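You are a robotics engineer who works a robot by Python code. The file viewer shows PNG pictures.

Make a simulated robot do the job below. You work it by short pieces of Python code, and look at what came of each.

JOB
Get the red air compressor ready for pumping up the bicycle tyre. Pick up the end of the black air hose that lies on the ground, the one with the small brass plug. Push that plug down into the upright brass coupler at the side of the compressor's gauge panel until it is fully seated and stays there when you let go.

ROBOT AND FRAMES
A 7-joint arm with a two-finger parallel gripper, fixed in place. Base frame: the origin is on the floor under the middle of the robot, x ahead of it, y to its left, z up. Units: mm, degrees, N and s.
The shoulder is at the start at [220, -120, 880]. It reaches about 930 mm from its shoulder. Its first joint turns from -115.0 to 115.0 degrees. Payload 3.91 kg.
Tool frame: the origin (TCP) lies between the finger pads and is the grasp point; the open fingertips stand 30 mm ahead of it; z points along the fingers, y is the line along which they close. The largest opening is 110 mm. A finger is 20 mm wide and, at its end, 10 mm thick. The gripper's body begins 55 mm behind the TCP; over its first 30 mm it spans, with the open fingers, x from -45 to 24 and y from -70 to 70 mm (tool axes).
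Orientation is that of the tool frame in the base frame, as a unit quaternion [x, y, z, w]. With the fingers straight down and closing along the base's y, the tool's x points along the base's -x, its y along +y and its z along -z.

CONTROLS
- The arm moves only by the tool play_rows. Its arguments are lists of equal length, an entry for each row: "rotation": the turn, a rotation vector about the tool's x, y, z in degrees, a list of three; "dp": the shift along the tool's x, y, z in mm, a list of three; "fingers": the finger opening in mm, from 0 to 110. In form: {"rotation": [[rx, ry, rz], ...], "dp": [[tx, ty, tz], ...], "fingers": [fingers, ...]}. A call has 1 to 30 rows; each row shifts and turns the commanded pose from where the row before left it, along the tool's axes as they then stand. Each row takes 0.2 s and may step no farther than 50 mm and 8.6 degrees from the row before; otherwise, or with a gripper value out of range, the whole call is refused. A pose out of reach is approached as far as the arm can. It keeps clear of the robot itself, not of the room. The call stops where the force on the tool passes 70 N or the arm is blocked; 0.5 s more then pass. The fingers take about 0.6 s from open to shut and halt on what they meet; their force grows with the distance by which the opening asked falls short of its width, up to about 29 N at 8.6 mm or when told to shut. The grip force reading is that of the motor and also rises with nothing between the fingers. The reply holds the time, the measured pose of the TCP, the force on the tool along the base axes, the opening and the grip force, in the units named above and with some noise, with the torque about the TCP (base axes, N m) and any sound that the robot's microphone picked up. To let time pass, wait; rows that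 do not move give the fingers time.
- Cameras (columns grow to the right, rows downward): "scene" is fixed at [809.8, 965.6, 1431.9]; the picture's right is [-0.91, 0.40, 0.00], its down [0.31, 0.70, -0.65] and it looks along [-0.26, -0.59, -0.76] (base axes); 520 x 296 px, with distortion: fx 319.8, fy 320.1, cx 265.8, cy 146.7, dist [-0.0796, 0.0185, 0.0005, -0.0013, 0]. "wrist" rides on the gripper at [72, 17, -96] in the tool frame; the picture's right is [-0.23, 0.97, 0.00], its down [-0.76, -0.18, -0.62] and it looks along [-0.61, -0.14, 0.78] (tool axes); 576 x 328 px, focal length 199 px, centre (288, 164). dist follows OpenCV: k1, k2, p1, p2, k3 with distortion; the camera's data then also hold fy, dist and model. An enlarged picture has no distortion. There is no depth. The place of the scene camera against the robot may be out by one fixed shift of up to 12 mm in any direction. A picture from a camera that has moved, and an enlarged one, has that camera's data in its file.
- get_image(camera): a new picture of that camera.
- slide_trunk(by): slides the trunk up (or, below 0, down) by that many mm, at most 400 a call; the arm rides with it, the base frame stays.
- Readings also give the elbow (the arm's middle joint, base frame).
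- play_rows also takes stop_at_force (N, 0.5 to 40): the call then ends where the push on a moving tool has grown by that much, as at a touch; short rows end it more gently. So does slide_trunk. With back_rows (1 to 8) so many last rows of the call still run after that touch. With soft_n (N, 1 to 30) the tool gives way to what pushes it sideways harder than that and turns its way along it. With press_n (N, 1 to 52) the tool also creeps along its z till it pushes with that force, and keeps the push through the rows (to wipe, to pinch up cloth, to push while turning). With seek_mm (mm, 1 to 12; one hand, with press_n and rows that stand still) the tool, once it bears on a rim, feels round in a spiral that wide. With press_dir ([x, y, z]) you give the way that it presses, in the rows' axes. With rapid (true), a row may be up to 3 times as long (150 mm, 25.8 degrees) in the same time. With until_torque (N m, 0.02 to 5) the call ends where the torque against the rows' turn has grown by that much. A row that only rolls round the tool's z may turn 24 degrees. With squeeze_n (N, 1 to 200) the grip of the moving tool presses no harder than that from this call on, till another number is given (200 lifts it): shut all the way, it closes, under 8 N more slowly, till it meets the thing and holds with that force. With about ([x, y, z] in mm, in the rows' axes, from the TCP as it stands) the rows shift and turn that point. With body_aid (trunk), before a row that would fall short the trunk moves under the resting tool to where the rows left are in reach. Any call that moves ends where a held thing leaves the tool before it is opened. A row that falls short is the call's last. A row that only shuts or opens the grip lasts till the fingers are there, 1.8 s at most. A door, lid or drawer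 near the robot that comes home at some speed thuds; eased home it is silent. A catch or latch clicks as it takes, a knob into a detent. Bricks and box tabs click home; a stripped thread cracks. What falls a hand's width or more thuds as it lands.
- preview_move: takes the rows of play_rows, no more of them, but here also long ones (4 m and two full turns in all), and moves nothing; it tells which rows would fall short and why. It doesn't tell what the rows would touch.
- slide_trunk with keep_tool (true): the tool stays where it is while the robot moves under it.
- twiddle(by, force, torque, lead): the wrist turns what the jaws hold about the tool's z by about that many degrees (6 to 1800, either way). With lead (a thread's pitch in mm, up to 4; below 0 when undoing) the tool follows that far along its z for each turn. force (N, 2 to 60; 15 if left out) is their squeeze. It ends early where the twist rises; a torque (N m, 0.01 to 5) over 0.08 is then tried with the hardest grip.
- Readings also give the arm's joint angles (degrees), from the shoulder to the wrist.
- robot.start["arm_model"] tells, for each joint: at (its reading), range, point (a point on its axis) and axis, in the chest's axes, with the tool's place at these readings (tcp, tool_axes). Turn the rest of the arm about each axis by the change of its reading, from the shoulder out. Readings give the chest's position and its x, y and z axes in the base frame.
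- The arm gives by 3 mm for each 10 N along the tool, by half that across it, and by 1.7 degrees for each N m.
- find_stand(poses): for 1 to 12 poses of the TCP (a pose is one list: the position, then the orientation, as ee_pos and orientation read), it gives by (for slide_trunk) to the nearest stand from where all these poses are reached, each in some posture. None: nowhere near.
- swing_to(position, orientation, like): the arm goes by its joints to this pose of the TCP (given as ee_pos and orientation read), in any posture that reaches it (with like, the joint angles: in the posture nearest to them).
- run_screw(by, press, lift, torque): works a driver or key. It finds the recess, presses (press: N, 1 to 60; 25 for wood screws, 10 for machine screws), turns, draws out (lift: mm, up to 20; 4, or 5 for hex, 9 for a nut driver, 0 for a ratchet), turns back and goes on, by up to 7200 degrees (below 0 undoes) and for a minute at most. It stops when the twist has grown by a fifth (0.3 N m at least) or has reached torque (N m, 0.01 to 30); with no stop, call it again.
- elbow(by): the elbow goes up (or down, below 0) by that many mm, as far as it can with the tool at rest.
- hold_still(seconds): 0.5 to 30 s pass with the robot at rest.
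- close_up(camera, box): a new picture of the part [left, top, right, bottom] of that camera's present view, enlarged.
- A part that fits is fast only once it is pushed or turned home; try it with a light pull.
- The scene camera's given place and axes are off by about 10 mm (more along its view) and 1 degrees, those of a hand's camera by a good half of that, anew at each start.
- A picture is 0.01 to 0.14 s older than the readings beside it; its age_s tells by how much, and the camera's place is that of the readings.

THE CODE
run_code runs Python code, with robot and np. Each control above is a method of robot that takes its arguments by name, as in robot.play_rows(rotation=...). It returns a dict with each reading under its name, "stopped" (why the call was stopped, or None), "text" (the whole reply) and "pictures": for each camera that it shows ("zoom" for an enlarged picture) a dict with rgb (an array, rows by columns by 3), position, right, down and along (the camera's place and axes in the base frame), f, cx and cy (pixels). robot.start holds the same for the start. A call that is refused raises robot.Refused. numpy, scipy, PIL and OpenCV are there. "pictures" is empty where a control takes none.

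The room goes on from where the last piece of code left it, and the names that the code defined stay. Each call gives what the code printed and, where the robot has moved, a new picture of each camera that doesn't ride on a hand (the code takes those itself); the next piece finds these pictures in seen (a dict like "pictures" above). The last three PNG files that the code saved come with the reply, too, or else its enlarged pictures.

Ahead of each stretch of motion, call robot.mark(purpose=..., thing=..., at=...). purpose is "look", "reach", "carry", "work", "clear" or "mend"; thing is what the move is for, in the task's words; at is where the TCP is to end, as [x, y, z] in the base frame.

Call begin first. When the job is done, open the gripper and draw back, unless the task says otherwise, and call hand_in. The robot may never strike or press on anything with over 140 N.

Request:
begin()

```text
The code runs in /workdir/runs/start0.
clock: 0.0
ee_pos: [527.7, -174.5, 752.2]
orientation: [0.0, 1.0, 0.0, 0.0]
force: [0.0, -0.2, 0.6]
moment: [0.01, -0.04, 0.01]
grip_width: 109.9
finger_force: 0.1
joint angles: [14.1, 13.6, 4.5, 139.8, -2.3, 26.8, -7.6]
elbow: [344.2, -148.9, 1244.0]
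trunk travel left (down, up): [-455.0, 535.0]
chest position: [220.9, -0.7, 880.3]
chest axes: [[1.0, -0.0002, -0.0008], [0.0002, 1.0, 0.0006], [0.0008, -0.0006, 1.0]]
at 0 s; pictures: scene
```

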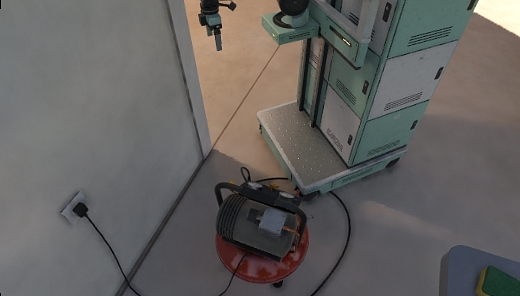

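```python
from PIL import Image
import json
print({k:v for k,v in robot.start.items() if k not in ('pictures',)})
def save(p,name,scale=1):
    im=Image.fromarray(np.asarray(p['rgb']).astype(np.uint8))
    if scale!=1: im=im.resize((int(im.width*scale),int(im.height*scale)),Image.LANCZOS)
    im.save(name)
r=robot.get_image(camera='scene'); s0=r['pictures']['scene']; save(s0,'s0.png',2.5)
r=robot.get_image(camera='wrist'); w0=r['pictures']['wrist']; save(w0,'w0.png',2)
print({k:v for k,v in w0.items() if k!='rgb'})
r=robot.close_up(camera='scene',box=[205,150,335,230]); z0=r['pictures']['zoom']; save(z0,'z0.png',2)
print({k:v for k,v in z0.items() if k!='rgb'},z0['rgb'].shape)
```

```text
{'stopped': None, 'text': 'clock: 0.0\nee_pos: [527.7, -174.5, 752.2]\norientation: [0.0, 1.0, 0.0, 0.0]\nforce: [0.0, -0.2, 0.6]\nmoment: [0.01, -0.04, 0.01]\ngrip_width: 109.9\nfinger_force: 0.1\njoint angles: [14.1, 13.6, 4.5, 139.8, -2.3, 26.8, -7.6]\nelbow: [344.2, -148.9, 1244.0]\ntrunk travel left (down, up): [-455.0, 535.0]\nchest position: [220.9, -0.7, 880.3]\nchest axes: [[1.0, -0.0002, -0.0008], [0.0002, 1.0, 0.0006], [0.0008, -0.0006, 1.0]]', 'clock': 0.0, 'ee_pos': [527.7, -174.5, 752.2], 'orientation': [0.0, 1.0, 0.0, 0.0], 'force': [0.0, -0.2, 0.6], 'moment': [0.01, -0.04, 0.01], 'grip_width': 109.9, 'finger_force': 0.1, 'joint angles': [14.1, 13.6, 4.5, 139.8, -2.3, 26.8, -7.6], 'elbow': [344.2, -148.9, 1244.0], 'trunk travel left (down, up)': [-455.0, 535.0], 'chest position': [220.9, -0.7, 880.3], 'chest axes': [[1.0, -0.0002, -0.0008], [0.0002, 1.0, 0.0006], [0.0008, -0.0006, 1.0]], 'arm_model': {'at': [14.1, 13.55, 4.5, 139.75, -2.34, 26.76, -7.63], 'range': [[-112.0, 112.0], [-18.0, 155.0], [-147.0, 147.0], [2.0, 147.0], [-164.0, 164.0], [-115.0, 115.0], [-172.0,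 172.0]], 'point': [[-0.6, -119.5, -99.5], [-0.7, -119.5, 0.5], [25.2, -126.0, 111.8], [122.2, -147.1, 362.7], [204.0, -159.7, 283.1], [306.9, -173.6, 77.8], [306.9, -173.6, 7.8]], 'axis': [[0.0008, -0.0006, -1.0], [0.2436, 0.9699, -0.0004], [0.2265, -0.0565, 0.9724], [0.1689, 0.9855, 0.0179], [0.4469, -0.0603, -0.8926], [0.1329, 0.9911, -0.0004], [0.0007, -0.0005, -1.0]], 'slides': [False, False, False, False, False, False, False], 'tcp': [307.0, -173.7, -127.2], 'tool_axes': [[-1.0, 0.0002, -0.0007], [0.0002, 1.0, -0.0005], [0.0007, -0.0005, -1.0]]}}
{'position': array([ 456.6, -158.7,  846.5]), 'right': array([ 2.274e-01,  9.739e-01, -5.000e-04]), 'down': array([ 0.7621, -0.1776,  0.6226]), 'along': array([ 0.6063, -0.1419, -0.7825]), 'f': 199.3, 'cx': 288.0, 'cy': 164.0, 'age_s': 0.11}
{'position': array([ 809.8,  965.6, 1431.9]), 'right': array([-0.9146,  0.4043,  0.    ]), 'down': array([ 0.3085,  0.698 , -0.6462]), 'along': array([-0.2613, -0.5911, -0.7631]), 'f': 1170.6, 'cx': 244.0, 'cy': -12.2, 'age_s': 0.108} (295, 520, 3)
at 0 s; pictures: s0.png, w0.png, z0.png
```

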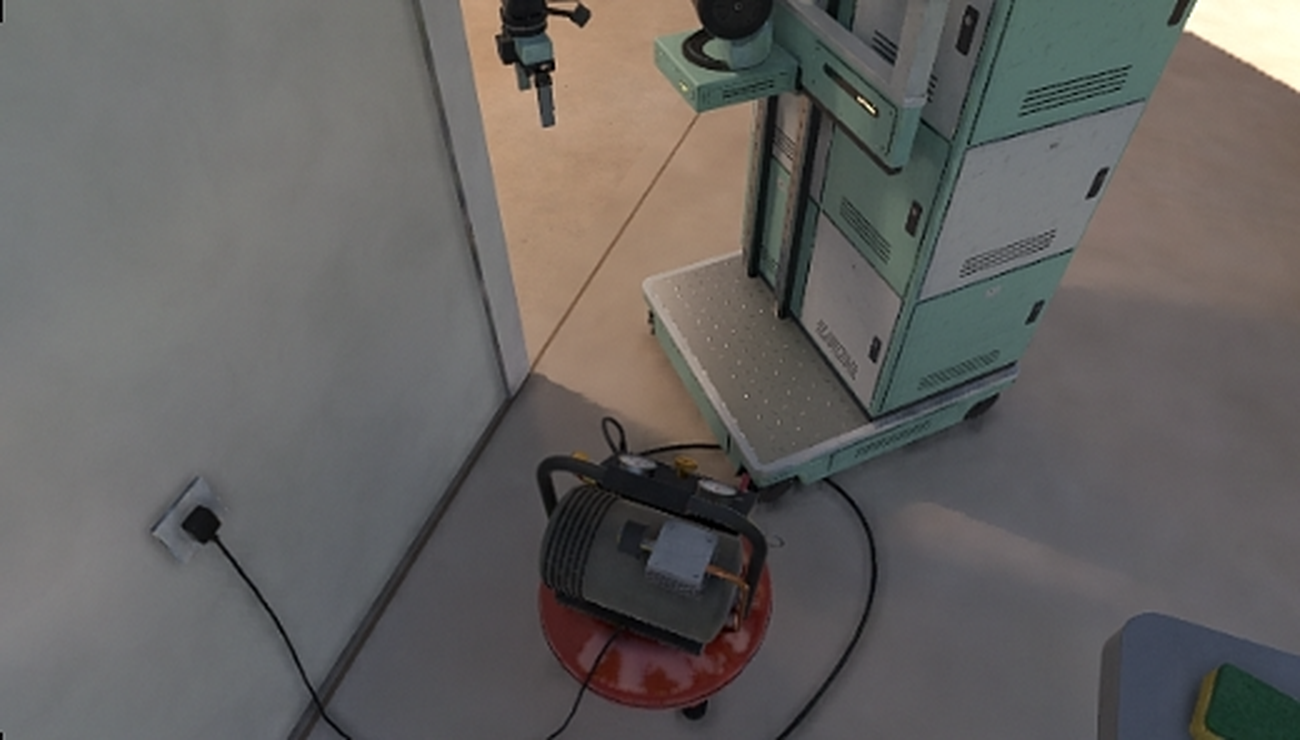

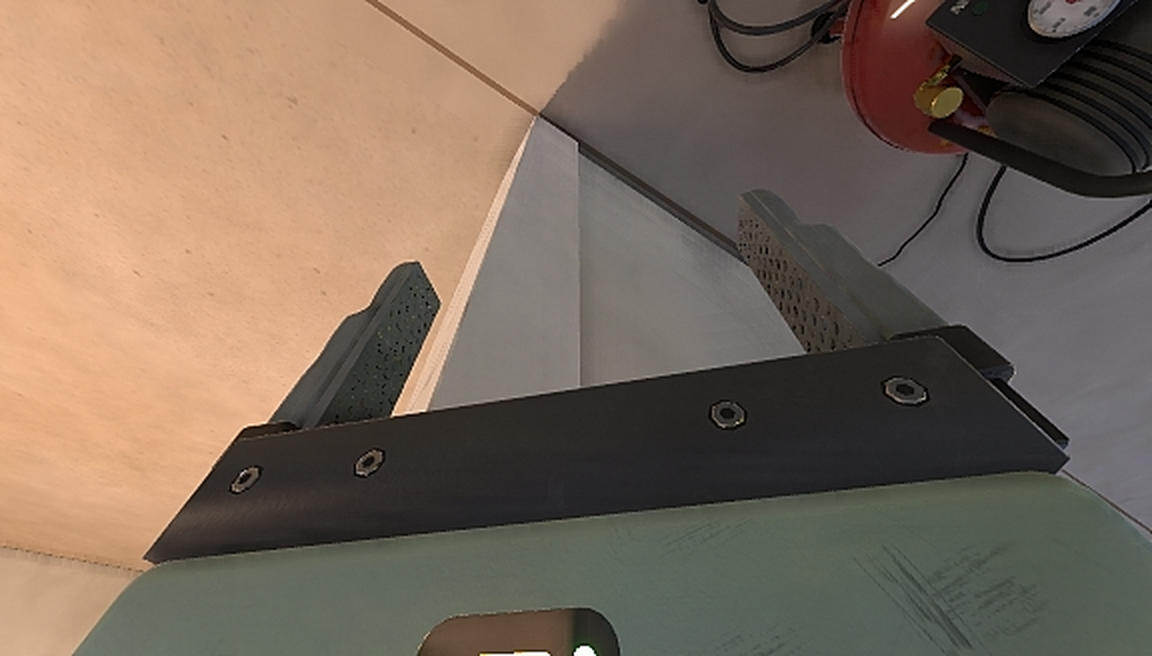

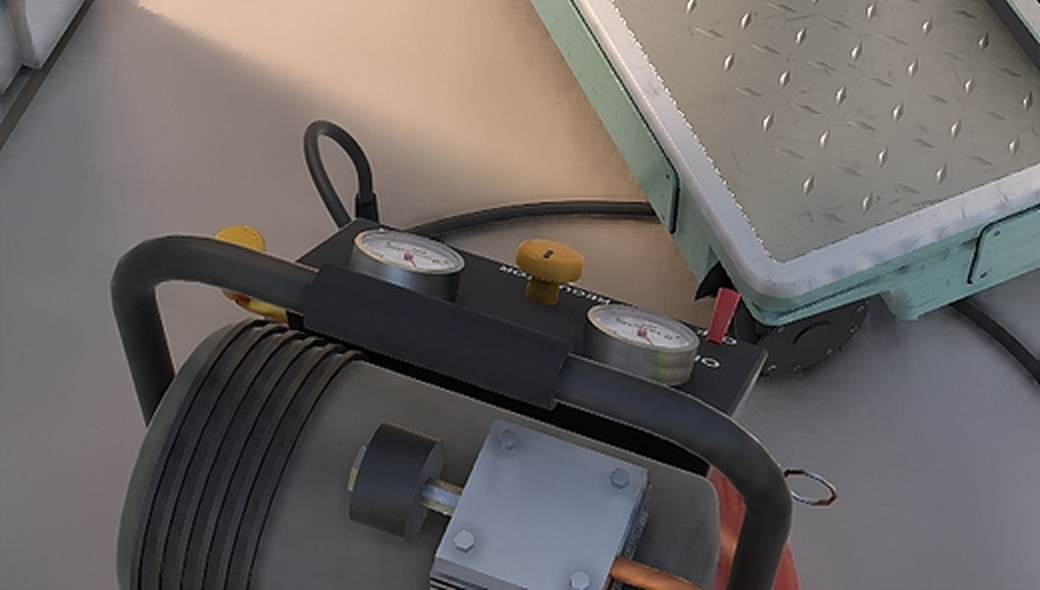

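```python
def cu(cam,box,name,scale=2):
    r=robot.close_up(camera=cam,box=box); z=r['pictures']['zoom']; save(z,name,scale); return z
za=cu('wrist',[335,0,455,68],'a.png')
zb=cu('wrist',[430,10,540,75],'b.png')
zc=cu('scene',[220,160,290,200],'c.png')
for z in (za,zb,zc): print({k:v for k,v in z.items() if k!='rgb'},z['rgb'].shape)
```

```text
{'position': array([ 456.6, -158.7,  846.5]), 'right': array([ 2.274e-01,  9.739e-01, -5.000e-04]), 'down': array([ 0.7621, -0.1776,  0.6226]), 'along': array([ 0.6063, -0.1419, -0.7825]), 'f': 956.9, 'cx': -225.6, 'cy': 787.2, 'age_s': 0.11} (328, 576, 3)
{'position': array([ 456.6, -158.7,  846.5]), 'right': array([ 2.274e-01,  9.739e-01, -5.000e-04]), 'down': array([ 0.7621, -0.1776,  0.6226]), 'along': array([ 0.6063, -0.1419, -0.7825]), 'f': 1005.9, 'cx': -706.1, 'cy': 777.1, 'age_s': 0.11} (328, 576, 3)
{'position': array([ 809.8,  965.6, 1431.9]), 'right': array([-0.9146,  0.4043,  0.    ]), 'down': array([ 0.3085,  0.698 , -0.6462]), 'along': array([-0.2613, -0.5911, -0.7631]), 'f': 2353.9, 'cx': 339.7, 'cy': -98.1, 'age_s': 0.108} (295, 520, 3)
at 0 s; pictures: a.png, b.png, c.png
```

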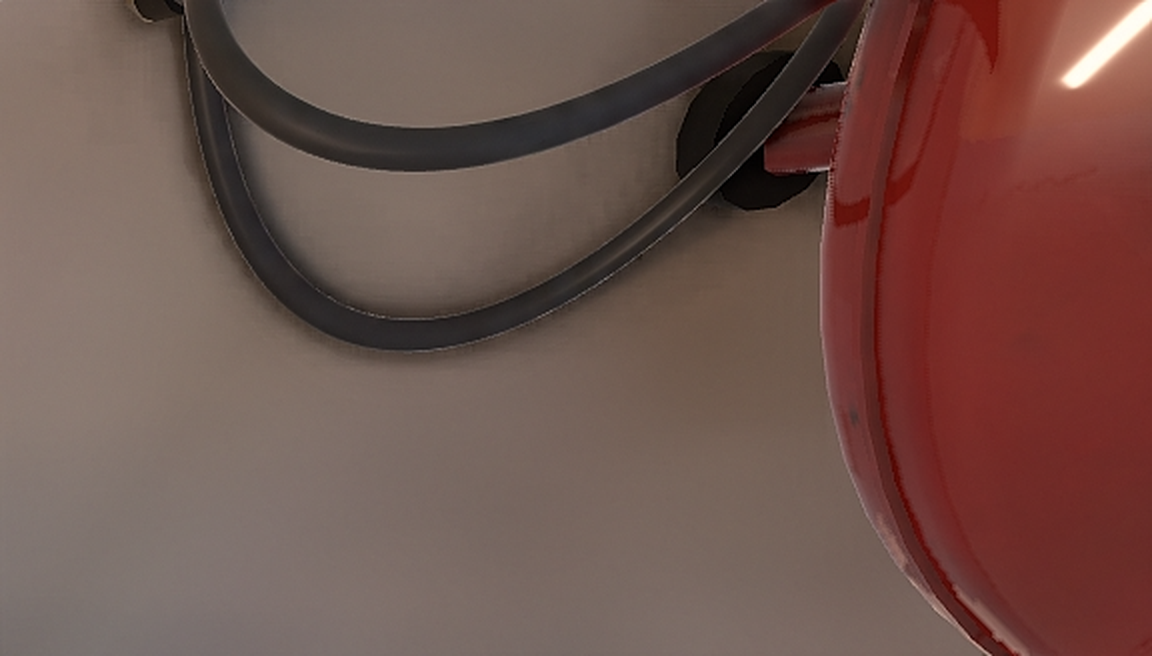

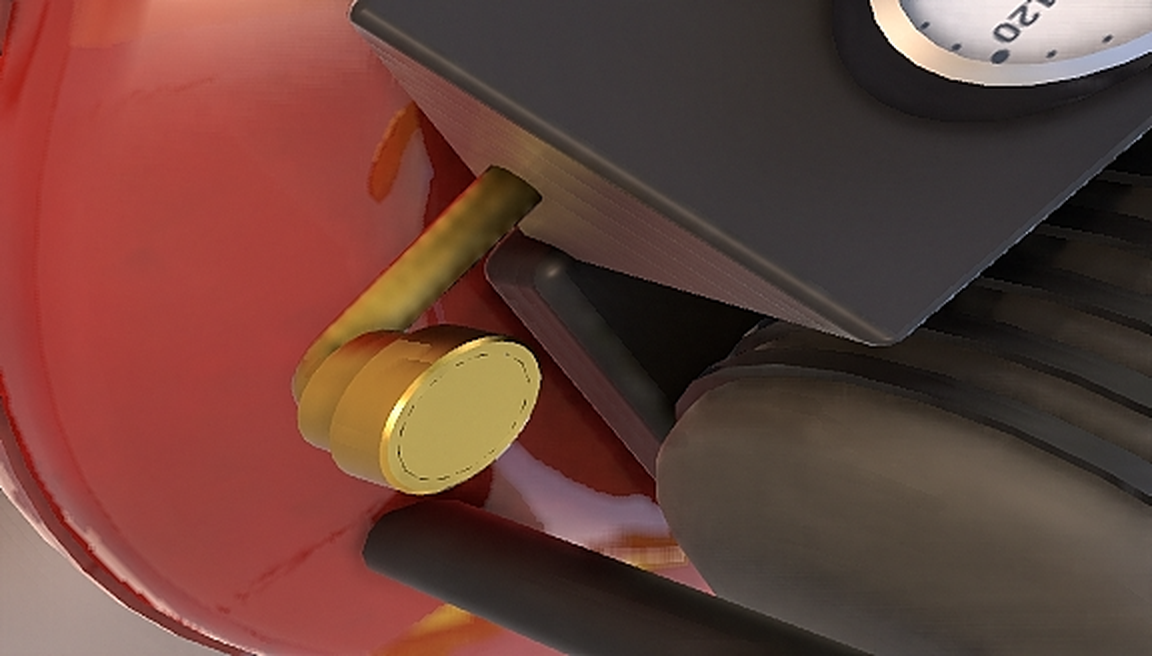

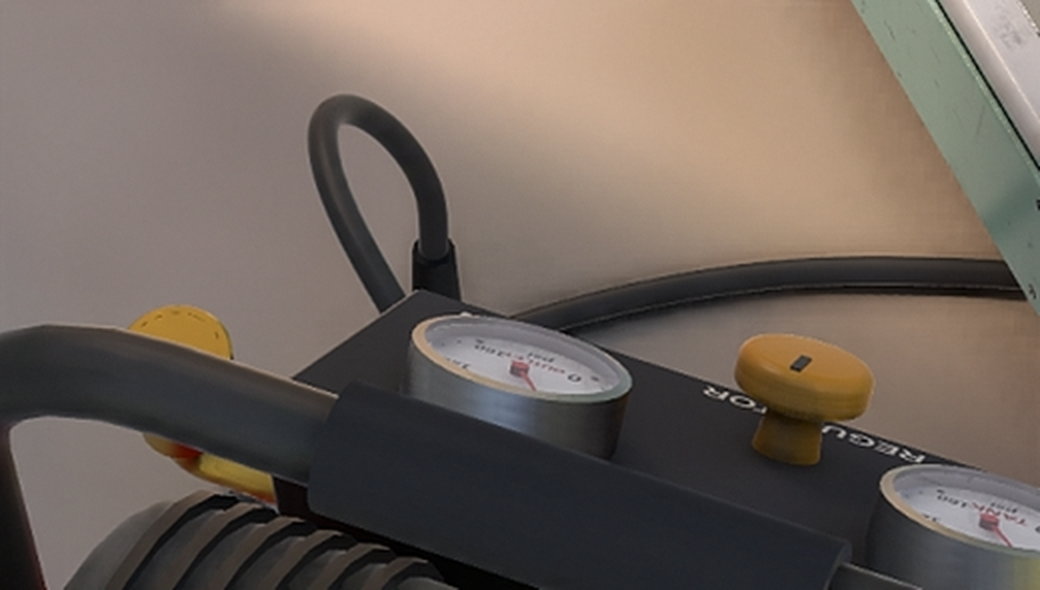

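```python
from scipy.spatial.transform import Rotation as R
def ray(p,u,v,s=1):
    u=u/s; v=v/s
    d=np.array(p['along'])+np.array(p['right'])*(u-p['cx'])/p['f']+np.array(p['down'])*(v-p['cy'])/p['f']
    return np.array(p['position'],float),d/np.linalg.norm(d)
def tri(rays):
    A=np.zeros((3,3));b=np.zeros(3)
    for o,d in rays:
        M=np.eye(3)-np.outer(d,d);A+=M;b+=M@o
    x=np.linalg.solve(A,b)
    return x.round(1),[round(float(np.linalg.norm(np.cross(x-o,d))),1) for o,d in rays]
def onz(r,z):
    o,d=r; return (o+d*(z-o[2])/d[2]).round(1)
def proj(p,X,s=1):
    d=np.array(X,float)-np.array(p['position'])
    return np.array([p['cx']+p['f']*d@p['right']/(d@p['along']),p['cy']+p['f']*d@p['down']/(d@p['along'])])*s
print('coupler',tri([ray(zc,181,333,2),ray(zb,463,415,2)]))
print('panel corner',tri([ray(zc,420,291,2),ray(zb,355,12,2)]))
for z in (0,10,50,100,150):
    print(z,'sleeve top',onz(ray(zc,433,250,2),z),'loop top',onz(ray(zc,345,108,2),z),'wr end',onz(ray(za,155,10,2),z),'wr loop1',onz(ray(za,420,148,2),z),'wr loop2',onz(ray(za,410,335,2),z))
print('hose ground',[onz(ray(zc,u,v,2),6) for u,v in [(540,320),(700,288),(850,275),(1000,278)]])
print('base corner',[onz(ray(z0,u,v,2),z) for u,v,z in [(770,310,100),(770,310,150),(790,370,0)]])
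print('wall',[onz(ray(w0,u,v,2),0) for u,v in [(540,116),(735,250)]])
```

```text
coupler (array([635.6, 234.5, 330. ]), [3.3, 3.3])
panel corner (array([558.9, 218.8, 285. ]), [3.7, 3.7])
0 sleeve top [489.9  17.    0. ] loop top [496.  -56.9   0. ] wr end [492.9  45.6   0. ] wr loop1 [552.9 135.8   0. ] wr loop2 [610.1 134.9   0. ]
10 sleeve top [492.1  23.6  10. ] loop top [498.2 -49.7  10. ] wr end [492.5  43.2  10. ] wr loop1 [551.7 132.4  10. ] wr loop2 [608.3 131.5  10. ]
50 sleeve top [501.   50.1  50. ] loop top [506.9 -21.2  50. ] wr end [490.7  33.6  50. ] wr loop1 [547.2 118.4  50. ] wr loop2 [601.1 117.6  50. ]
100 sleeve top [512.2  83.3 100. ] loop top [517.9  14.5 100. ] wr end [488.6  21.5 100. ] wr loop1 [541.5 101.  100. ] wr loop2 [592.  100.2 100. ]
150 sleeve top [523.4 116.4 150. ] loop top [528.8  50.2 150. ] wr end [486.5   9.4 150. ] wr loop1 [535.8  83.6 150. ] wr loop2 [582.9  82.9 150. ]
hose ground [array([467.2,  65.3,   6. ]), array([408.3,  76. ,   6. ]), array([355.8,  93. ,   6. ]), array([306.2, 116.4,   6. ])]
base corner [array([300. , 276.3, 100. ]), array([319.2, 302.2, 150. ]), array([272.3, 273.7,   0. ])]
wall [array([ 593.8, -261.6,    0. ]), array([969.3, 104.6,   0. ])]
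at 0 s; pictures: none, as the robot has not moved
```

```python
state={'r':robot.start}
def cur():
    r=state['r']; return np.array(r['ee_pos'],float),R.from_quat(r['orientation'])
def rows_path(poses,fing,p0=None,R0=None):
    if p0 is None: p0,R0=cur()
    rot=[];dp=[]
    for p,Rr in poses:
        dp.append(R0.inv().apply(np.array(p)-p0).round(3).tolist())
        rot.append((R0.inv()*Rr).as_rotvec(degrees=True).round(3).tolist())
        p0,R0=np.array(p,float),Rr
    f=list(fing) if hasattr(fing,'__len__') else [fing]*len(dp)
    return dict(rotation=rot,dp=dp,fingers=[float(x) for x in f])
def line(p1,R1,step=35,ang=7,p0=None,R0=None,ease=True,n=None):
    if p0 is None: p0,R0=cur()
    p1=np.array(p1,float); rv=(R0.inv()*R1).as_rotvec()
    k=1.3 if ease else 1
    if n is None: n=max(1,int(np.ceil(k*max(np.linalg.norm(p1-p0)/step,np.degrees(np.linalg.norm(rv))/ang))))
    out=[]
    for i in range(1,n+1):
        t=i/n
        if ease: t=0.4*t+0.6*(3*t*t-2*t**3)
        out.append((p0+(p1-p0)*t,R0*R.from_rotvec(rv*t)))
    return out
def show(r):
    print({k:r.get(k) for k in ('stopped','clock','ee_pos','orientation','force','moment','grip_width','finger_force','joint angles','elbow','chest position')})
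def play(rows,**kw):
    r=robot.play_rows(**rows,**kw); state['r']=r; print(r['text']); return r
Rd=R.from_quat([0,1,0,0])
rows=rows_path(line([470,-10,450],Rd),110)
print(robot.preview_move(**rows)['text'])
```

```text
every row is in reach
at 0 s; pictures: scene
```

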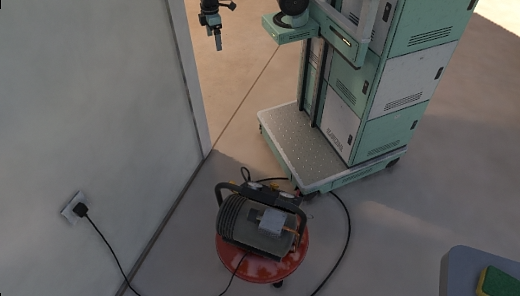

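```python
robot.mark(purpose='reach',thing='plug end of the black air hose',at=[470,-10,450])
r=play(rows)
w1=robot.get_image(camera='wrist')['pictures']['wrist']; save(w1,'w1.png',2)
```

```text
clock: 3.6
ee_pos: [470.1, -9.2, 449.5]
orientation: [0.0, 1.0, 0.001, 0.0]
force: [-0.1, -0.4, -0.9]
moment: [-0.01, 0.01, 0.01]
grip_width: 109.9
finger_force: 0.1
joint angles: [-19.7, 69.0, 3.7, 134.1, 8.7, -23.2, 13.1]
elbow: [565.1, 8.5, 984.6]
joints allow a turn about the tool's z of: [250.0, -300.0]
trunk travel left (down, up): [-455.0, 535.0]
chest position: [221.1, -0.3, 880.3]
chest axes: [[1.0, 0.0001, -0.001], [-0.0001, 1.0, 0.0002], [0.001, -0.0002, 1.0]]
at 4 s; pictures: scene, w1.png
```

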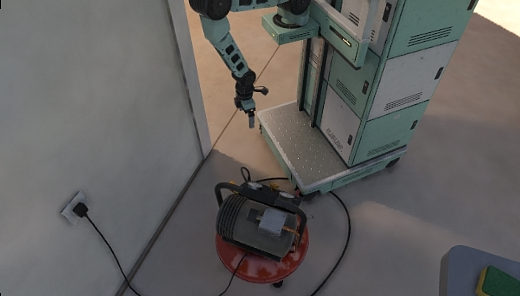

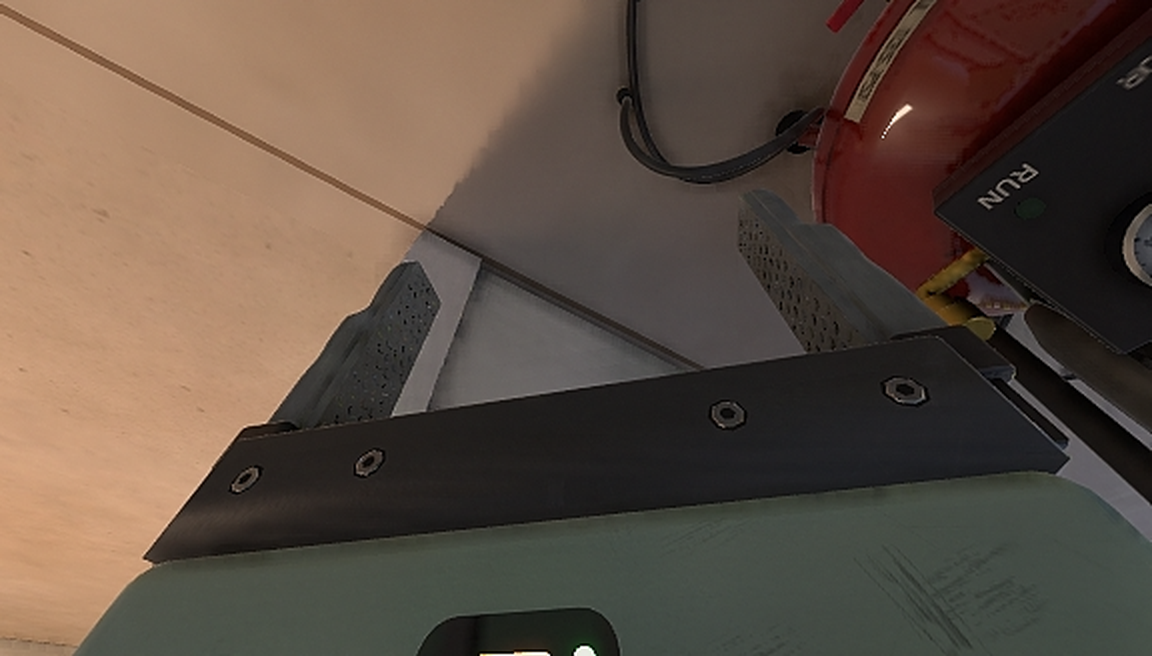

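```python
z1a=cu('wrist',[282,30,342,64],'a.png')
z1b=cu('wrist',[280,10,430,100],'b.png')
z1c=cu('wrist',[440,115,550,180],'c.png')
```

```text
at 4 s; pictures: a.png, b.png, c.png
```

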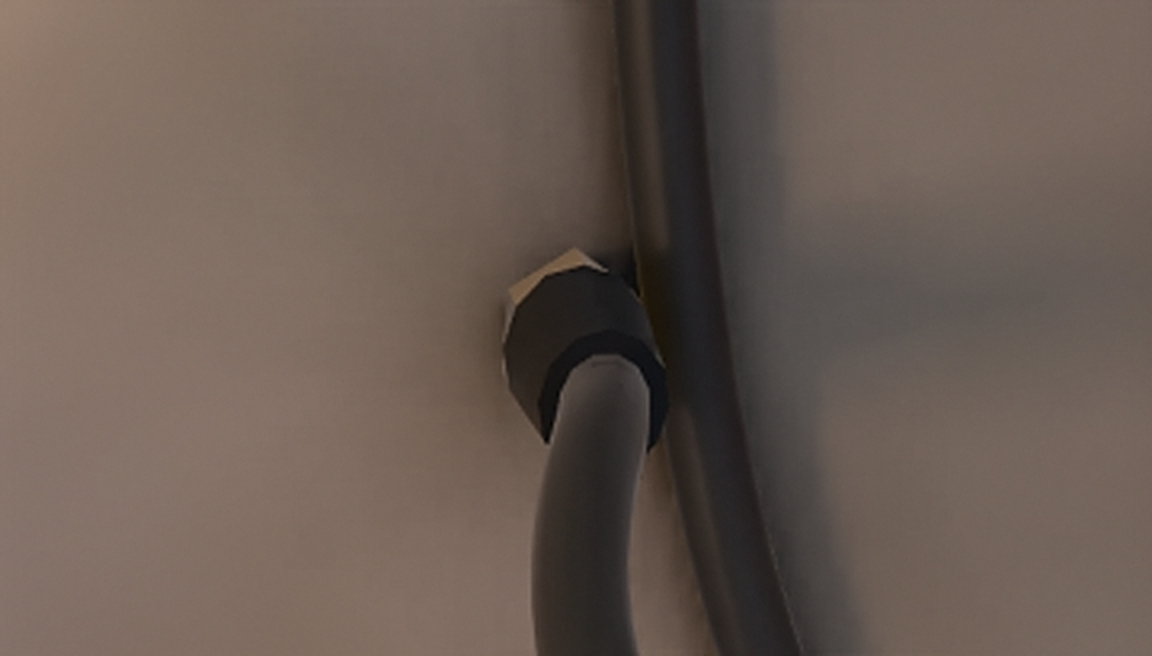

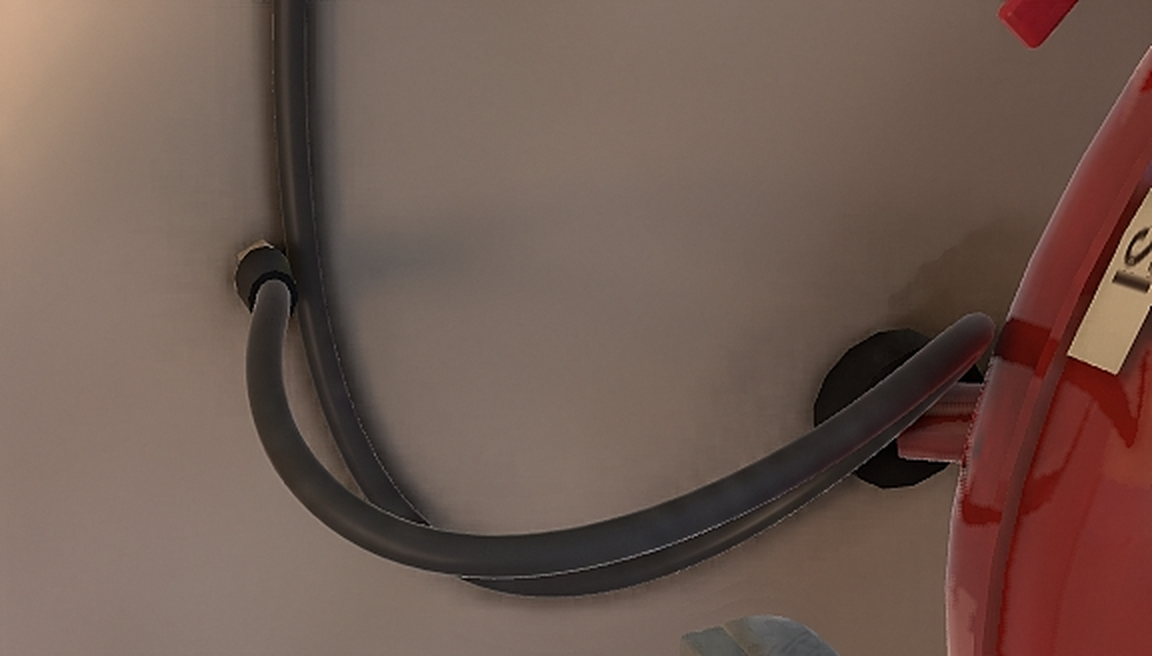

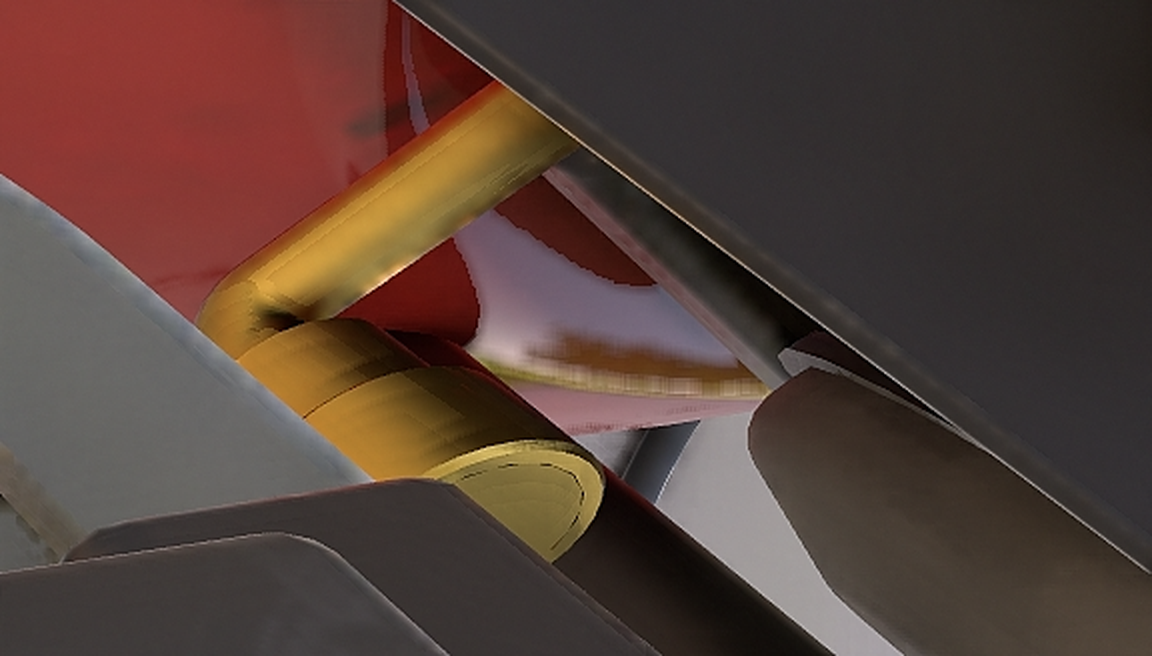

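```python
print('sleeve top',tri([ray(zc,433,250,2),ray(z1a,604,398,2)]))
print('coupler',tri([ray(z1c,510,507,2),ray(zb,463,415,2)]), tri([ray(z1c,510,507,2),ray(zb,463,415,2),ray(zc,181,333,2)]))
print('foot',tri([ray(z1b,893,408,2),ray(za,760,130,2)]))
print('leg corner',tri([ray(z1b,898,455,2),ray(za,765,170,2)]))
print('door corner',tri([ray(w1,425,230,2),ray(w0,538,115,2)]))
print('panel corner',tri([ray(w1,935,210,2),ray(zb,352,12,2)]))
for z in (0,20,30,40,60,80,100):
    print(z,'hex',onz(ray(z1a,572,325,2),z),'top',onz(ray(z1a,604,398,2),z),'w0 hex',onz(ray(za,160,-5,2),z))
# hose arch through epipolar matching
def curve(pts,n=200):
    from scipy.interpolate import splprep,splev
    t,_=splprep(np.array(pts,float).T,s=0,k=min(3,len(pts)-1)); return np.array(splev(np.linspace(0,1,n),t)).T
c0=curve([(205,0),(222,55),(270,108),(340,140),(420,150),(520,137),(620,104),(720,55),(800,5)])
cs=curve([(433,250),(430,200),(405,145),(370,115),(345,108),(325,130),(328,180),(355,245),(390,300)])
for u,v in [(273,295),(265,360),(280,430),(330,500),(420,548),(500,557),(600,545),(700,513),(800,463),(900,395),(975,330)]:
    r1=ray(z1b,u,v,2)
    b=min((tri([r1,ray(za,a,bb,2)]) for a,bb in c0),key=lambda t:t[1][0])
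    c=min((tri([r1,ray(zc,a,bb,2)]) for a,bb in cs),key=lambda t:t[1][0])
    print((u,v),b,c)
```

```text
sleeve top (array([492.3,  42.6,  33.6]), [6.0, 6.0])
coupler (array([634.2, 242.1, 324. ]), [1.8, 1.8]) (array([633.9, 236.6, 329.2]), [5.2, 1.1, 5.9])
foot (array([574. , 249.3,   4.7]), [0.8, 0.8])
leg corner (array([583.8, 244.4,  22.4]), [0.6, 0.6])
door corner (array([ 591. , -265.6,   -2.9]), [0.8, 0.8])
panel corner (array([555.8, 221.6, 281.9]), [0.2, 0.2])
0 hex [484.   45.2   0. ] top [492.8  47.9   0. ] w0 hex [489.2  47.4   0. ]
20 hex [480.8  43.9  20. ] top [489.3  46.4  20. ] w0 hex [488.5  42.6  20. ]
30 hex [479.2  43.2  30. ] top [487.5  45.7  30. ] w0 hex [488.1  40.1  30. ]
40 hex [477.6  42.5  40. ] top [485.7  44.9  40. ] w0 hex [487.7  37.7  40. ]
60 hex [474.4  41.1  60. ] top [482.2  43.5  60. ] w0 hex [486.9  32.8  60. ]
80 hex [471.2  39.8  80. ] top [478.7  42.   80. ] w0 hex [486.2  27.9  80. ]
100 hex [468.   38.4 100. ] top [475.1  40.6 100. ] w0 hex [485.4  23.1 100. ]
(273, 295) (array([488.1,  47.2,  47.1]), [4.7, 4.7]) (array([492.1,  42.6,  33.4]), [6.2, 6.2])
(265, 360) (array([489.6,  35.9, 101.5]), [0.1, 0.1]) (array([497.2,  38.2,  65.5]), [0.1, 0.1])
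(280, 430) (array([503.4,  35.9, 120.6]), [0.2, 0.2]) (array([507.1,  37. , 106.1]), [0.0, 0.0])
(330, 500) (array([518.4,  45.1, 141.6]), [0.2, 0.2]) (array([519.9,  45.5, 136.3]), [0.0, 0.0])
(420, 548) (array([530.4,  64.5, 158. ]), [0.1, 0.1]) (array([541.1,  69.1, 127.3]), [0.0, 0.0])
(500, 557) (array([535.8,  83.7, 162.4]), [0.1, 0.1]) (array([528.8,  79.9, 181.9]), [0.0, 0.0])
(600, 545) (array([538.3, 108.4, 163.2]), [0.2, 0.2]) (array([526.9, 100.4, 194.4]), [0.0, 0.0])
(700, 513) (array([537.5, 134.3, 159.5]), [0.2, 0.2]) (array([526. , 124.2, 190.9]), [0.1, 0.1])
(800, 463) (array([534.3, 162.1, 149.6]), [0.1, 0.1]) (array([526.7, 144.7, 187.7]), [6.1, 6.1])
(900, 395) (array([529.4, 193.4, 131.2]), [0.1, 0.1]) (array([521.3, 156.9, 199.8]), [15.1, 15.1])
(975, 330) (array([535.3, 234. ,  68.2]), [6.5, 6.5]) (array([516.3, 164.7, 207.7]), [22.3, 22.3])
at 4 s; pictures: none, as the robot has not moved
```

```python
zg=cu('scene',[205,72,305,132],'a.png')
zbse=cu('scene',[240,100,340,200],'b.png')
def Rt(az,dip):
    a,d=np.radians([az,dip]); h=np.array([np.cos(a),np.sin(a),0]); up=np.array([0,0,1.])
    z=h*np.cos(d)-up*np.sin(d); x=-h*np.sin(d)-up*np.cos(d); y=np.cross(z,x)
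    return R.from_matrix(np.c_[x,y,z])
print(Rt(0,90).as_quat())
for az in (45,60,75,90):
    q=Rt(az,38).as_quat().tolist()
    r=robot.find_stand(poses=[[480,43,50]+q,[634,240,360]+q,[634,240,420]+q,[500,50,300]+q])
    print(az,r['text'])
```

```text
[-0.000000e+00  1.000000e+00  0.000000e+00  3.061617e-17]
45 by: None
60 by: None
75 by: -200.0
90 by: -200.0
at 4 s; pictures: scene, a.png, b.png
```

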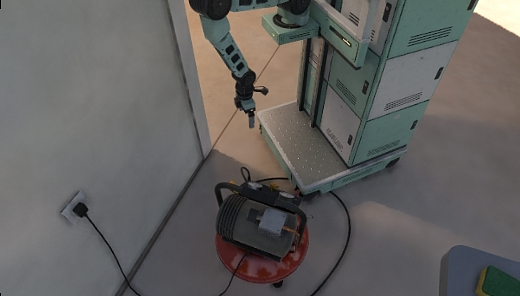

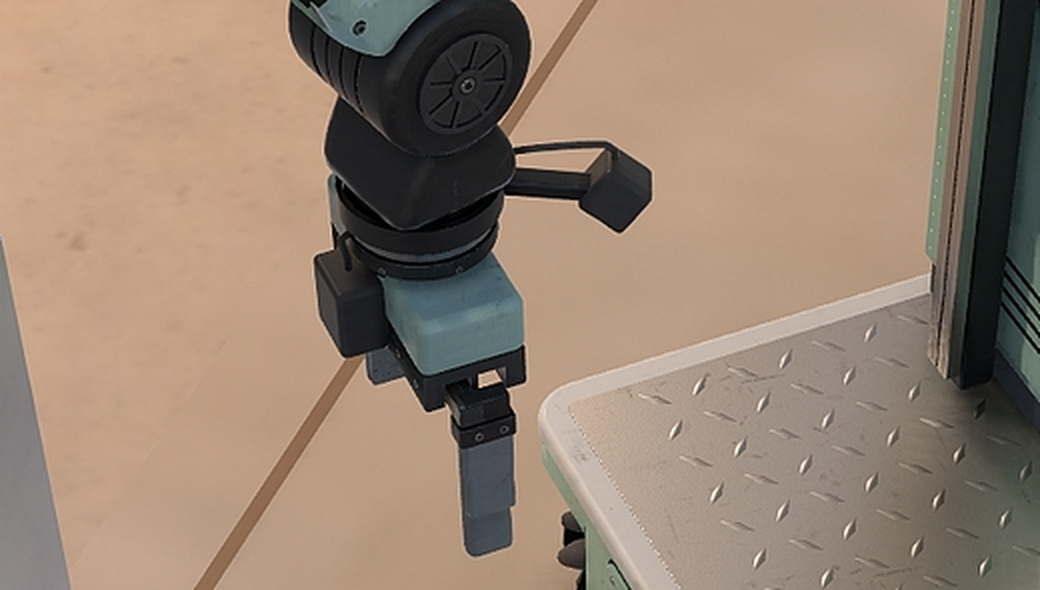

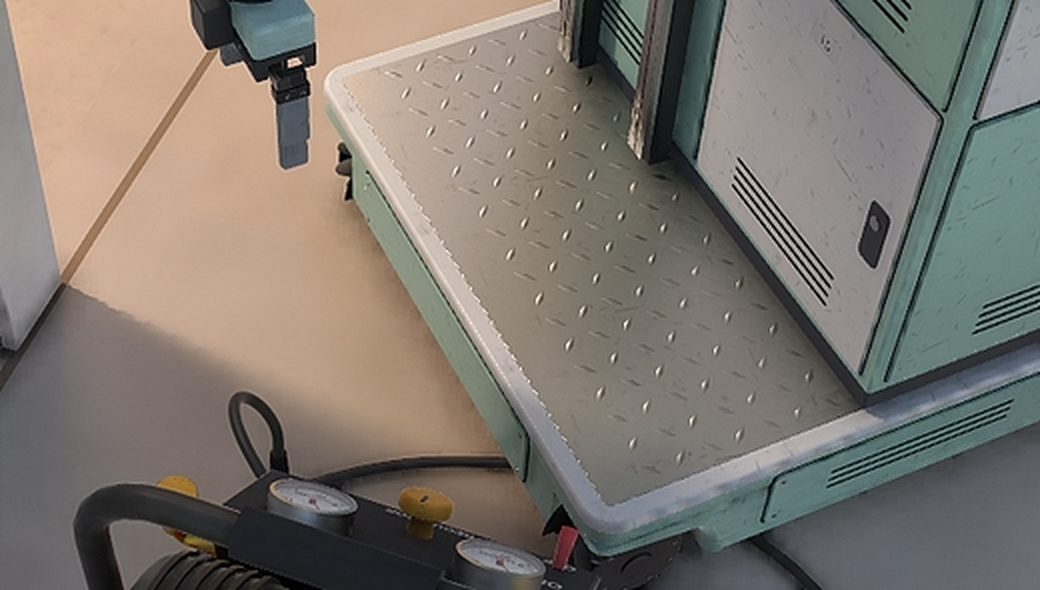

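```python
am=robot.start['arm_model']
AT=np.array(am['at']);PT=np.array(am['point']);AX=np.array(am['axis']);AX/=np.linalg.norm(AX,axis=1)[:,None];RNG=np.array(am['range'])
def fk(q,chest=(221,-0.4,880.3)):
    Rm=np.eye(3);t=np.zeros(3);pts=[]
    for i in range(7):
        pts.append(Rm@PT[i]+t)
        Ri=R.from_rotvec(AX[i]*np.radians(q[i]-AT[i])).as_matrix()
        t=t+Rm@(PT[i]-Ri@PT[i]);Rm=Rm@Ri
    c=np.array(chest)
    return Rm@np.array(am['tcp'])+t+c,R.from_matrix(Rm@np.array(am['tool_axes']).T),np.array(pts)+c
p,Rr,pts=fk(state['r']['joint angles']);print(p,Rr.as_quat(),pts[3])
print('frame',[onz(ray(w1,u,v,2),0) for u,v in [(425,230),(480,260),(484,258),(700,366)]],[onz(ray(w0,u,v,2),0) for u,v in [(538,115),(578,143),(582,141),(738,243)]])
def walld(P):
    d=np.array(P)[:2]-np.array([590,-265]); t=np.array([.715,.699]); n=np.array([-.699,.715])
    return float(d@n) if d@t>0 else float(np.linalg.norm(d))
from scipy.optimize import least_squares
def ik(p,Rr,q0,cz,ey=None,w=0.02):
    def f(q):
        a,b,pts=fk(q,(221,-.4,cz))
        e=[a-p,(b*Rr.inv()).as_rotvec()*300,w*(q-np.array(q0))]
        if ey is not None: e.append([(pts[3][1]-ey)*0.2])
        return np.concatenate(e)
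    s=least_squares(f,np.clip(q0,RNG[:,0]+.1,RNG[:,1]-.1),bounds=(RNG[:,0],RNG[:,1]))
    a,b,pts=fk(s.x,(221,-.4,cz)); return s.x,pts,np.linalg.norm(a-p)
np.set_printoptions(precision=1,suppress=True)
q0=state['r']['joint angles']
for cz in (780,730,680):
  for az in (70,78):
    Rg=Rt(az,38)
    for back in (0,90):
        p=np.array([480,43,50])-back*Rg.apply([0,0,1])
        for ey in (None,-20):
            q,pts,e=ik(p,Rg,q0,cz,ey); print(cz,az,back,ey,q,pts[3],pts[5],round(walld(pts[3])),round(e,1))
for az in (60,65,70,75):
  for dip in (38,42):
    print(az,dip,robot.find_stand(poses=[[480,43,50]+Rt(az,dip).as_quat().tolist(),(np.array([480,43,50])-90*Rt(az,dip).apply([0,0,1])).tolist()+Rt(az,dip).as_quat().tolist()])['text'])
pv=robot.preview_move(**rows_path(line([470,-10,350],Rt(75,38)),110)); print({k:v for k,v in pv.items() if k!='pictures'})
```

```text
[469.49808967  -9.86203403 451.54965384] [ 7.09569591e-04  9.99999531e-01 -3.23444844e-04 -5.74002652e-04] [567.60595266   7.18891997 982.32496142]
frame [array([ 589.2, -264.4,    0. ]), array([ 653.9, -204.7,    0. ]), array([ 652.1, -197.4,    0. ]), array([960.3, 115.5,   0. ])] [array([ 591.2, -264.9,    0. ]), array([ 657.1, -201.8,    0. ]), array([ 655.3, -193.3,    0. ]), array([952.4, 111.1,  -0. ])]
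780 70 0 None [-26.9 131.4 -14.   68.7 -34.1 -75.1  -3.4] [458.1  -9.8 500.4] [ 424.8 -108.8  176.3] 275 0.0
780 70 0 -20 [-24.  130.9 -12.4  68.7 -36.9 -73.7  -5.5] [464.9 -20.  502.6] [ 424.8 -108.8  176.3] 263 0.0
780 70 90 None [-18.7 125.8 -17.2  85.7 -40.7 -85.6 -11.7] [497.1 -38.1 528. ] [ 400.5 -175.4  231.7] 227 0.0
780 70 90 -20 [-23.2 127.  -19.   85.7 -36.8 -88.2  -8.5] [485.8 -20.  522.4] [ 400.5 -175.4  231.7] 248 0.0
780 78 0 None [-26.6 131.4 -16.8  66.2 -40.8 -74.4  -3. ] [459.8 -12.7 500.8] [ 446.4 -115.   176.3] 271 0.0
780 78 0 -20 [-24.4 131.  -15.5  66.2 -43.1 -73.2  -4.5] [465.2 -20.  502.8] [ 446.4 -115.   176.3] 262 0.0
780 78 90 None [-17.1 124.7 -19.6  82.7 -48.7 -82.8 -12.2] [504.7 -45.8 534.1] [ 431.7 -184.4  231.7] 216 0.0
780 78 90 -20 [-23.5 126.7 -22.8  82.7 -42.7 -87.2  -7.9] [487.9 -20.  524.6] [ 431.7 -184.3  231.7] 246 0.0
730 70 0 None [-25.2 123.1 -11.9  82.9 -36.8 -79.   -9. ] [494.9   0.2 491.2] [ 424.8 -108.8  176.3] 256 0.0
730 70 0 -20 [-20.5 122.3  -9.5  82.9 -40.6 -76.2 -12.6] [505.9 -20.  494.9] [ 424.8 -108.8  176.3] 234 0.0
730 70 90 None [-15.8 118.3 -15.7  97.4 -44.7 -87.3 -17.6] [529.8 -43.  517.5] [ 400.5 -175.4  231.7] 201 0.0
730 70 90 -20 [-20.7 119.6 -17.7  97.4 -41.  -90.6 -14. ] [518.4 -20.  510.8] [ 400.5 -175.4  231.7] 225 0.0
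730 78 0 None [-24.4 122.6 -14.   80.7 -44.2 -77.3  -9.7] [498.9  -3.8 493.9] [ 446.4 -115.   176.3] 250 0.0
730 78 0 -20 [-20.6 121.9 -11.8  80.7 -47.5 -74.6 -12.3] [508.  -20.  497.4] [ 446.4 -115.   176.3] 232 0.0
730 78 90 None [-13.8 116.6 -17.3  94.5 -53.3 -83.  -18.6] [538.8 -53.6 527.3] [ 431.7 -184.4  231.7] 187 0.0
730 78 90 -20 [-20.8 118.8 -20.9  94.5 -47.6 -88.7 -14. ] [522.1 -20.  515.9] [ 431.7 -184.4  231.7] 223 0.0
680 70 0 None [-22.9 115.6 -10.5  94.8 -39.3 -81.4 -14.1] [525.4   1.5 482.3] [ 424.8 -108.8  176.2] 236 0.0
680 70 0 -20 [-18.6 114.9  -8.2  94.8 -42.4 -78.5 -17.5] [535.3 -20.  485.9] [ 424.8 -108.8  176.2] 213 0.0
680 70 90 None [-12.1 111.  -14.3 107.8 -48.8 -87.3 -23.4] [557.8 -57.1 509.6] [ 400.5 -175.4  231.7] 171 0.0
680 70 90 -20 [-19.1 112.8 -17.4 107.8 -44.1 -92.7 -18.2] [543.1 -20.  499.1] [ 400.5 -175.4  231.7] 208 0.0
680 78 0 None [-21.6 114.7 -12.   92.8 -47.3 -78.4 -15.5] [531.2  -5.3 487.3] [ 446.4 -115.   176.2] 227 0.0
680 78 0 -20 [-18.6 114.2 -10.3  92.8 -49.5 -76.1 -17.6] [537.9 -20.  490.2] [ 446.4 -115.   176.2] 212 0.0
680 78 90 None [ -9.8 108.8 -15.3 104.9 -57.6 -81.6 -24.5] [566.4 -70.5 523. ] [ 431.7 -184.4  231.7] 156 0.0
680 78 90 -20 [-19.2 111.7 -20.3 104.9 -51.1 -90.  -18.4] [547.2 -20.  506.7] [ 431.7 -184.4  231.7] 205 0.0
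60 38 by: -300.0
60 42 by: -200.0
65 38 by: -200.0
65 42 by: -200.0
70 38 by: -200.0
70 42 by: -200.0
75 38 by: -200.0
75 42 by: -200.0
{'stopped': None, 'text': 'every row is in reach', 'every row is in reach': ''}
at 4 s; pictures: scene
```

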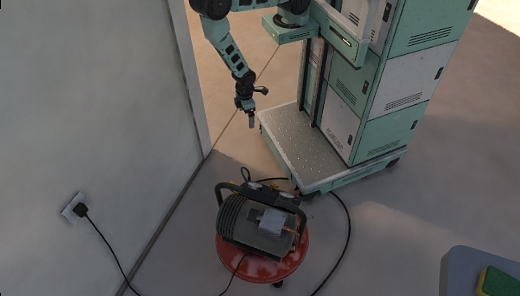

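```python
Rg=Rt(70,38)
rows=line([445,-53,335],Rg,ang=7.5); rows=rows_path(rows,np.linspace(110,60,len(rows)))
print(len(rows['dp']),robot.preview_move(**rows)['text'])
robot.mark(purpose='reach',thing='plug end of the black air hose',at=[445,-53,135])
r=play(rows)
w2=robot.get_image(camera='wrist')['pictures']['wrist']; save(w2,'w2.png',2); r2=r
print(walld(r['elbow']),proj(w2,[634,240,326]),proj(w2,[480,43,50]))
```

```text
15 every row is in reach
clock: 7.0
ee_pos: [443.5, -53.9, 335.8]
orientation: [-0.516, 0.736, 0.252, 0.358]
force: [-0.5, -0.1, -0.6]
moment: [-0.02, 0.0, -0.01]
grip_width: 59.9
finger_force: 0.0
joint angles: [-10.8, 109.5, -18.7, 113.7, -51.7, -92.7, -25.2]
elbow: [565.7, -66.3, 717.5]
joints allow a turn about the tool's z of: [340.0, -40.0]
trunk travel left (down, up): [-455.0, 535.0]
chest position: [221.0, -0.5, 880.1]
chest axes: [[1.0, 0.0, -0.0009], [0.0, 1.0, 0.0005], [0.0009, -0.0005, 1.0]]
159.05619999999996 [275.1 162.5] [254.5 -87.8]
at 7 s; pictures: scene, w2.png
```

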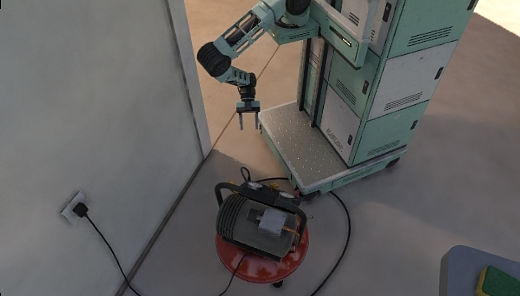

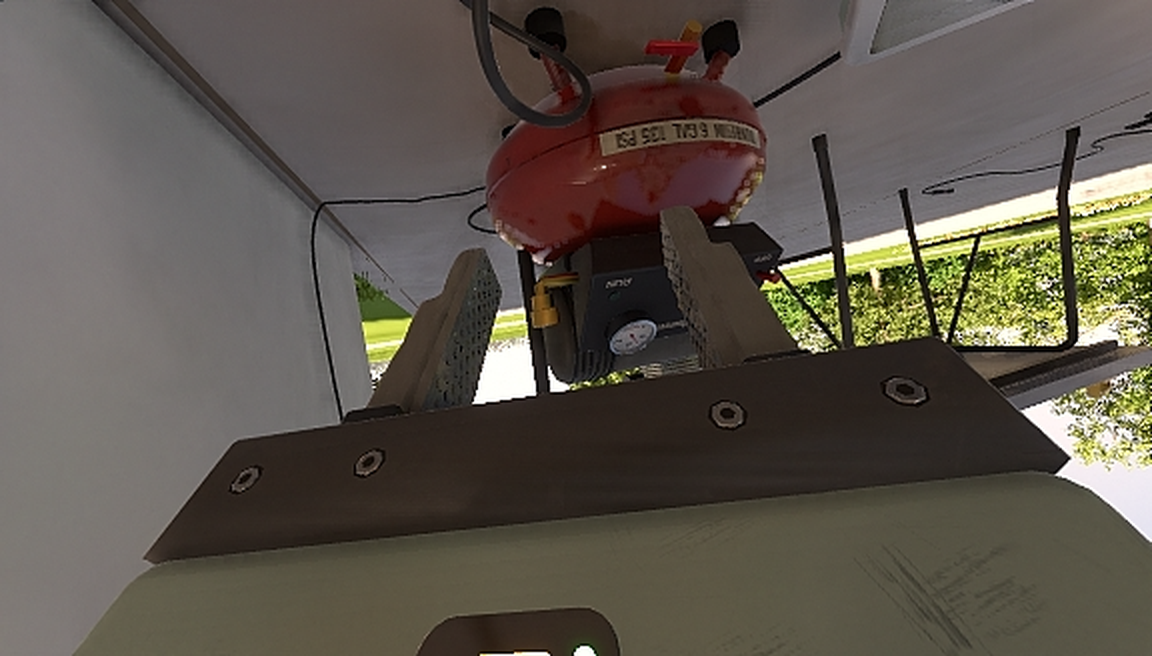

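```python
z2c=cu('wrist',[244,135,304,169],'a.png')
r=robot.slide_trunk(by=-200); state['r']=r; print(r['text']); r3=r
w3=robot.get_image(camera='wrist')['pictures']['wrist']; save(w3,'w3.png',2)
c=proj(w3,[480,43,45]);print(c)
z3=cu('wrist',[int(c[0]-90),max(0,int(c[1]-51)),int(c[0]+90),max(0,int(c[1]-51))+102],'b.png')
```

```text
clock: 10.1
ee_pos: [444.8, -53.7, 136.6]
orientation: [-0.515, 0.737, 0.252, 0.358]
force: [0.3, 1.1, -0.3]
moment: [-0.01, 0.03, 0.02]
grip_width: 59.9
finger_force: 0.1
joint angles: [-11.3, 109.5, -18.8, 113.9, -51.4, -93.1, -24.8]
elbow: [565.7, -63.4, 518.0]
trunk travel left (down, up): [-255.0, 735.0]
chest position: [218.3, -1.2, 678.9]
chest axes: [[1.0, 0.0, -0.0009], [0.0, 1.0, 0.0005], [0.0009, -0.0005, 1.0]]
[286.3  81.8]
at 10 s; pictures: scene, a.png, w3.png, b.png
```

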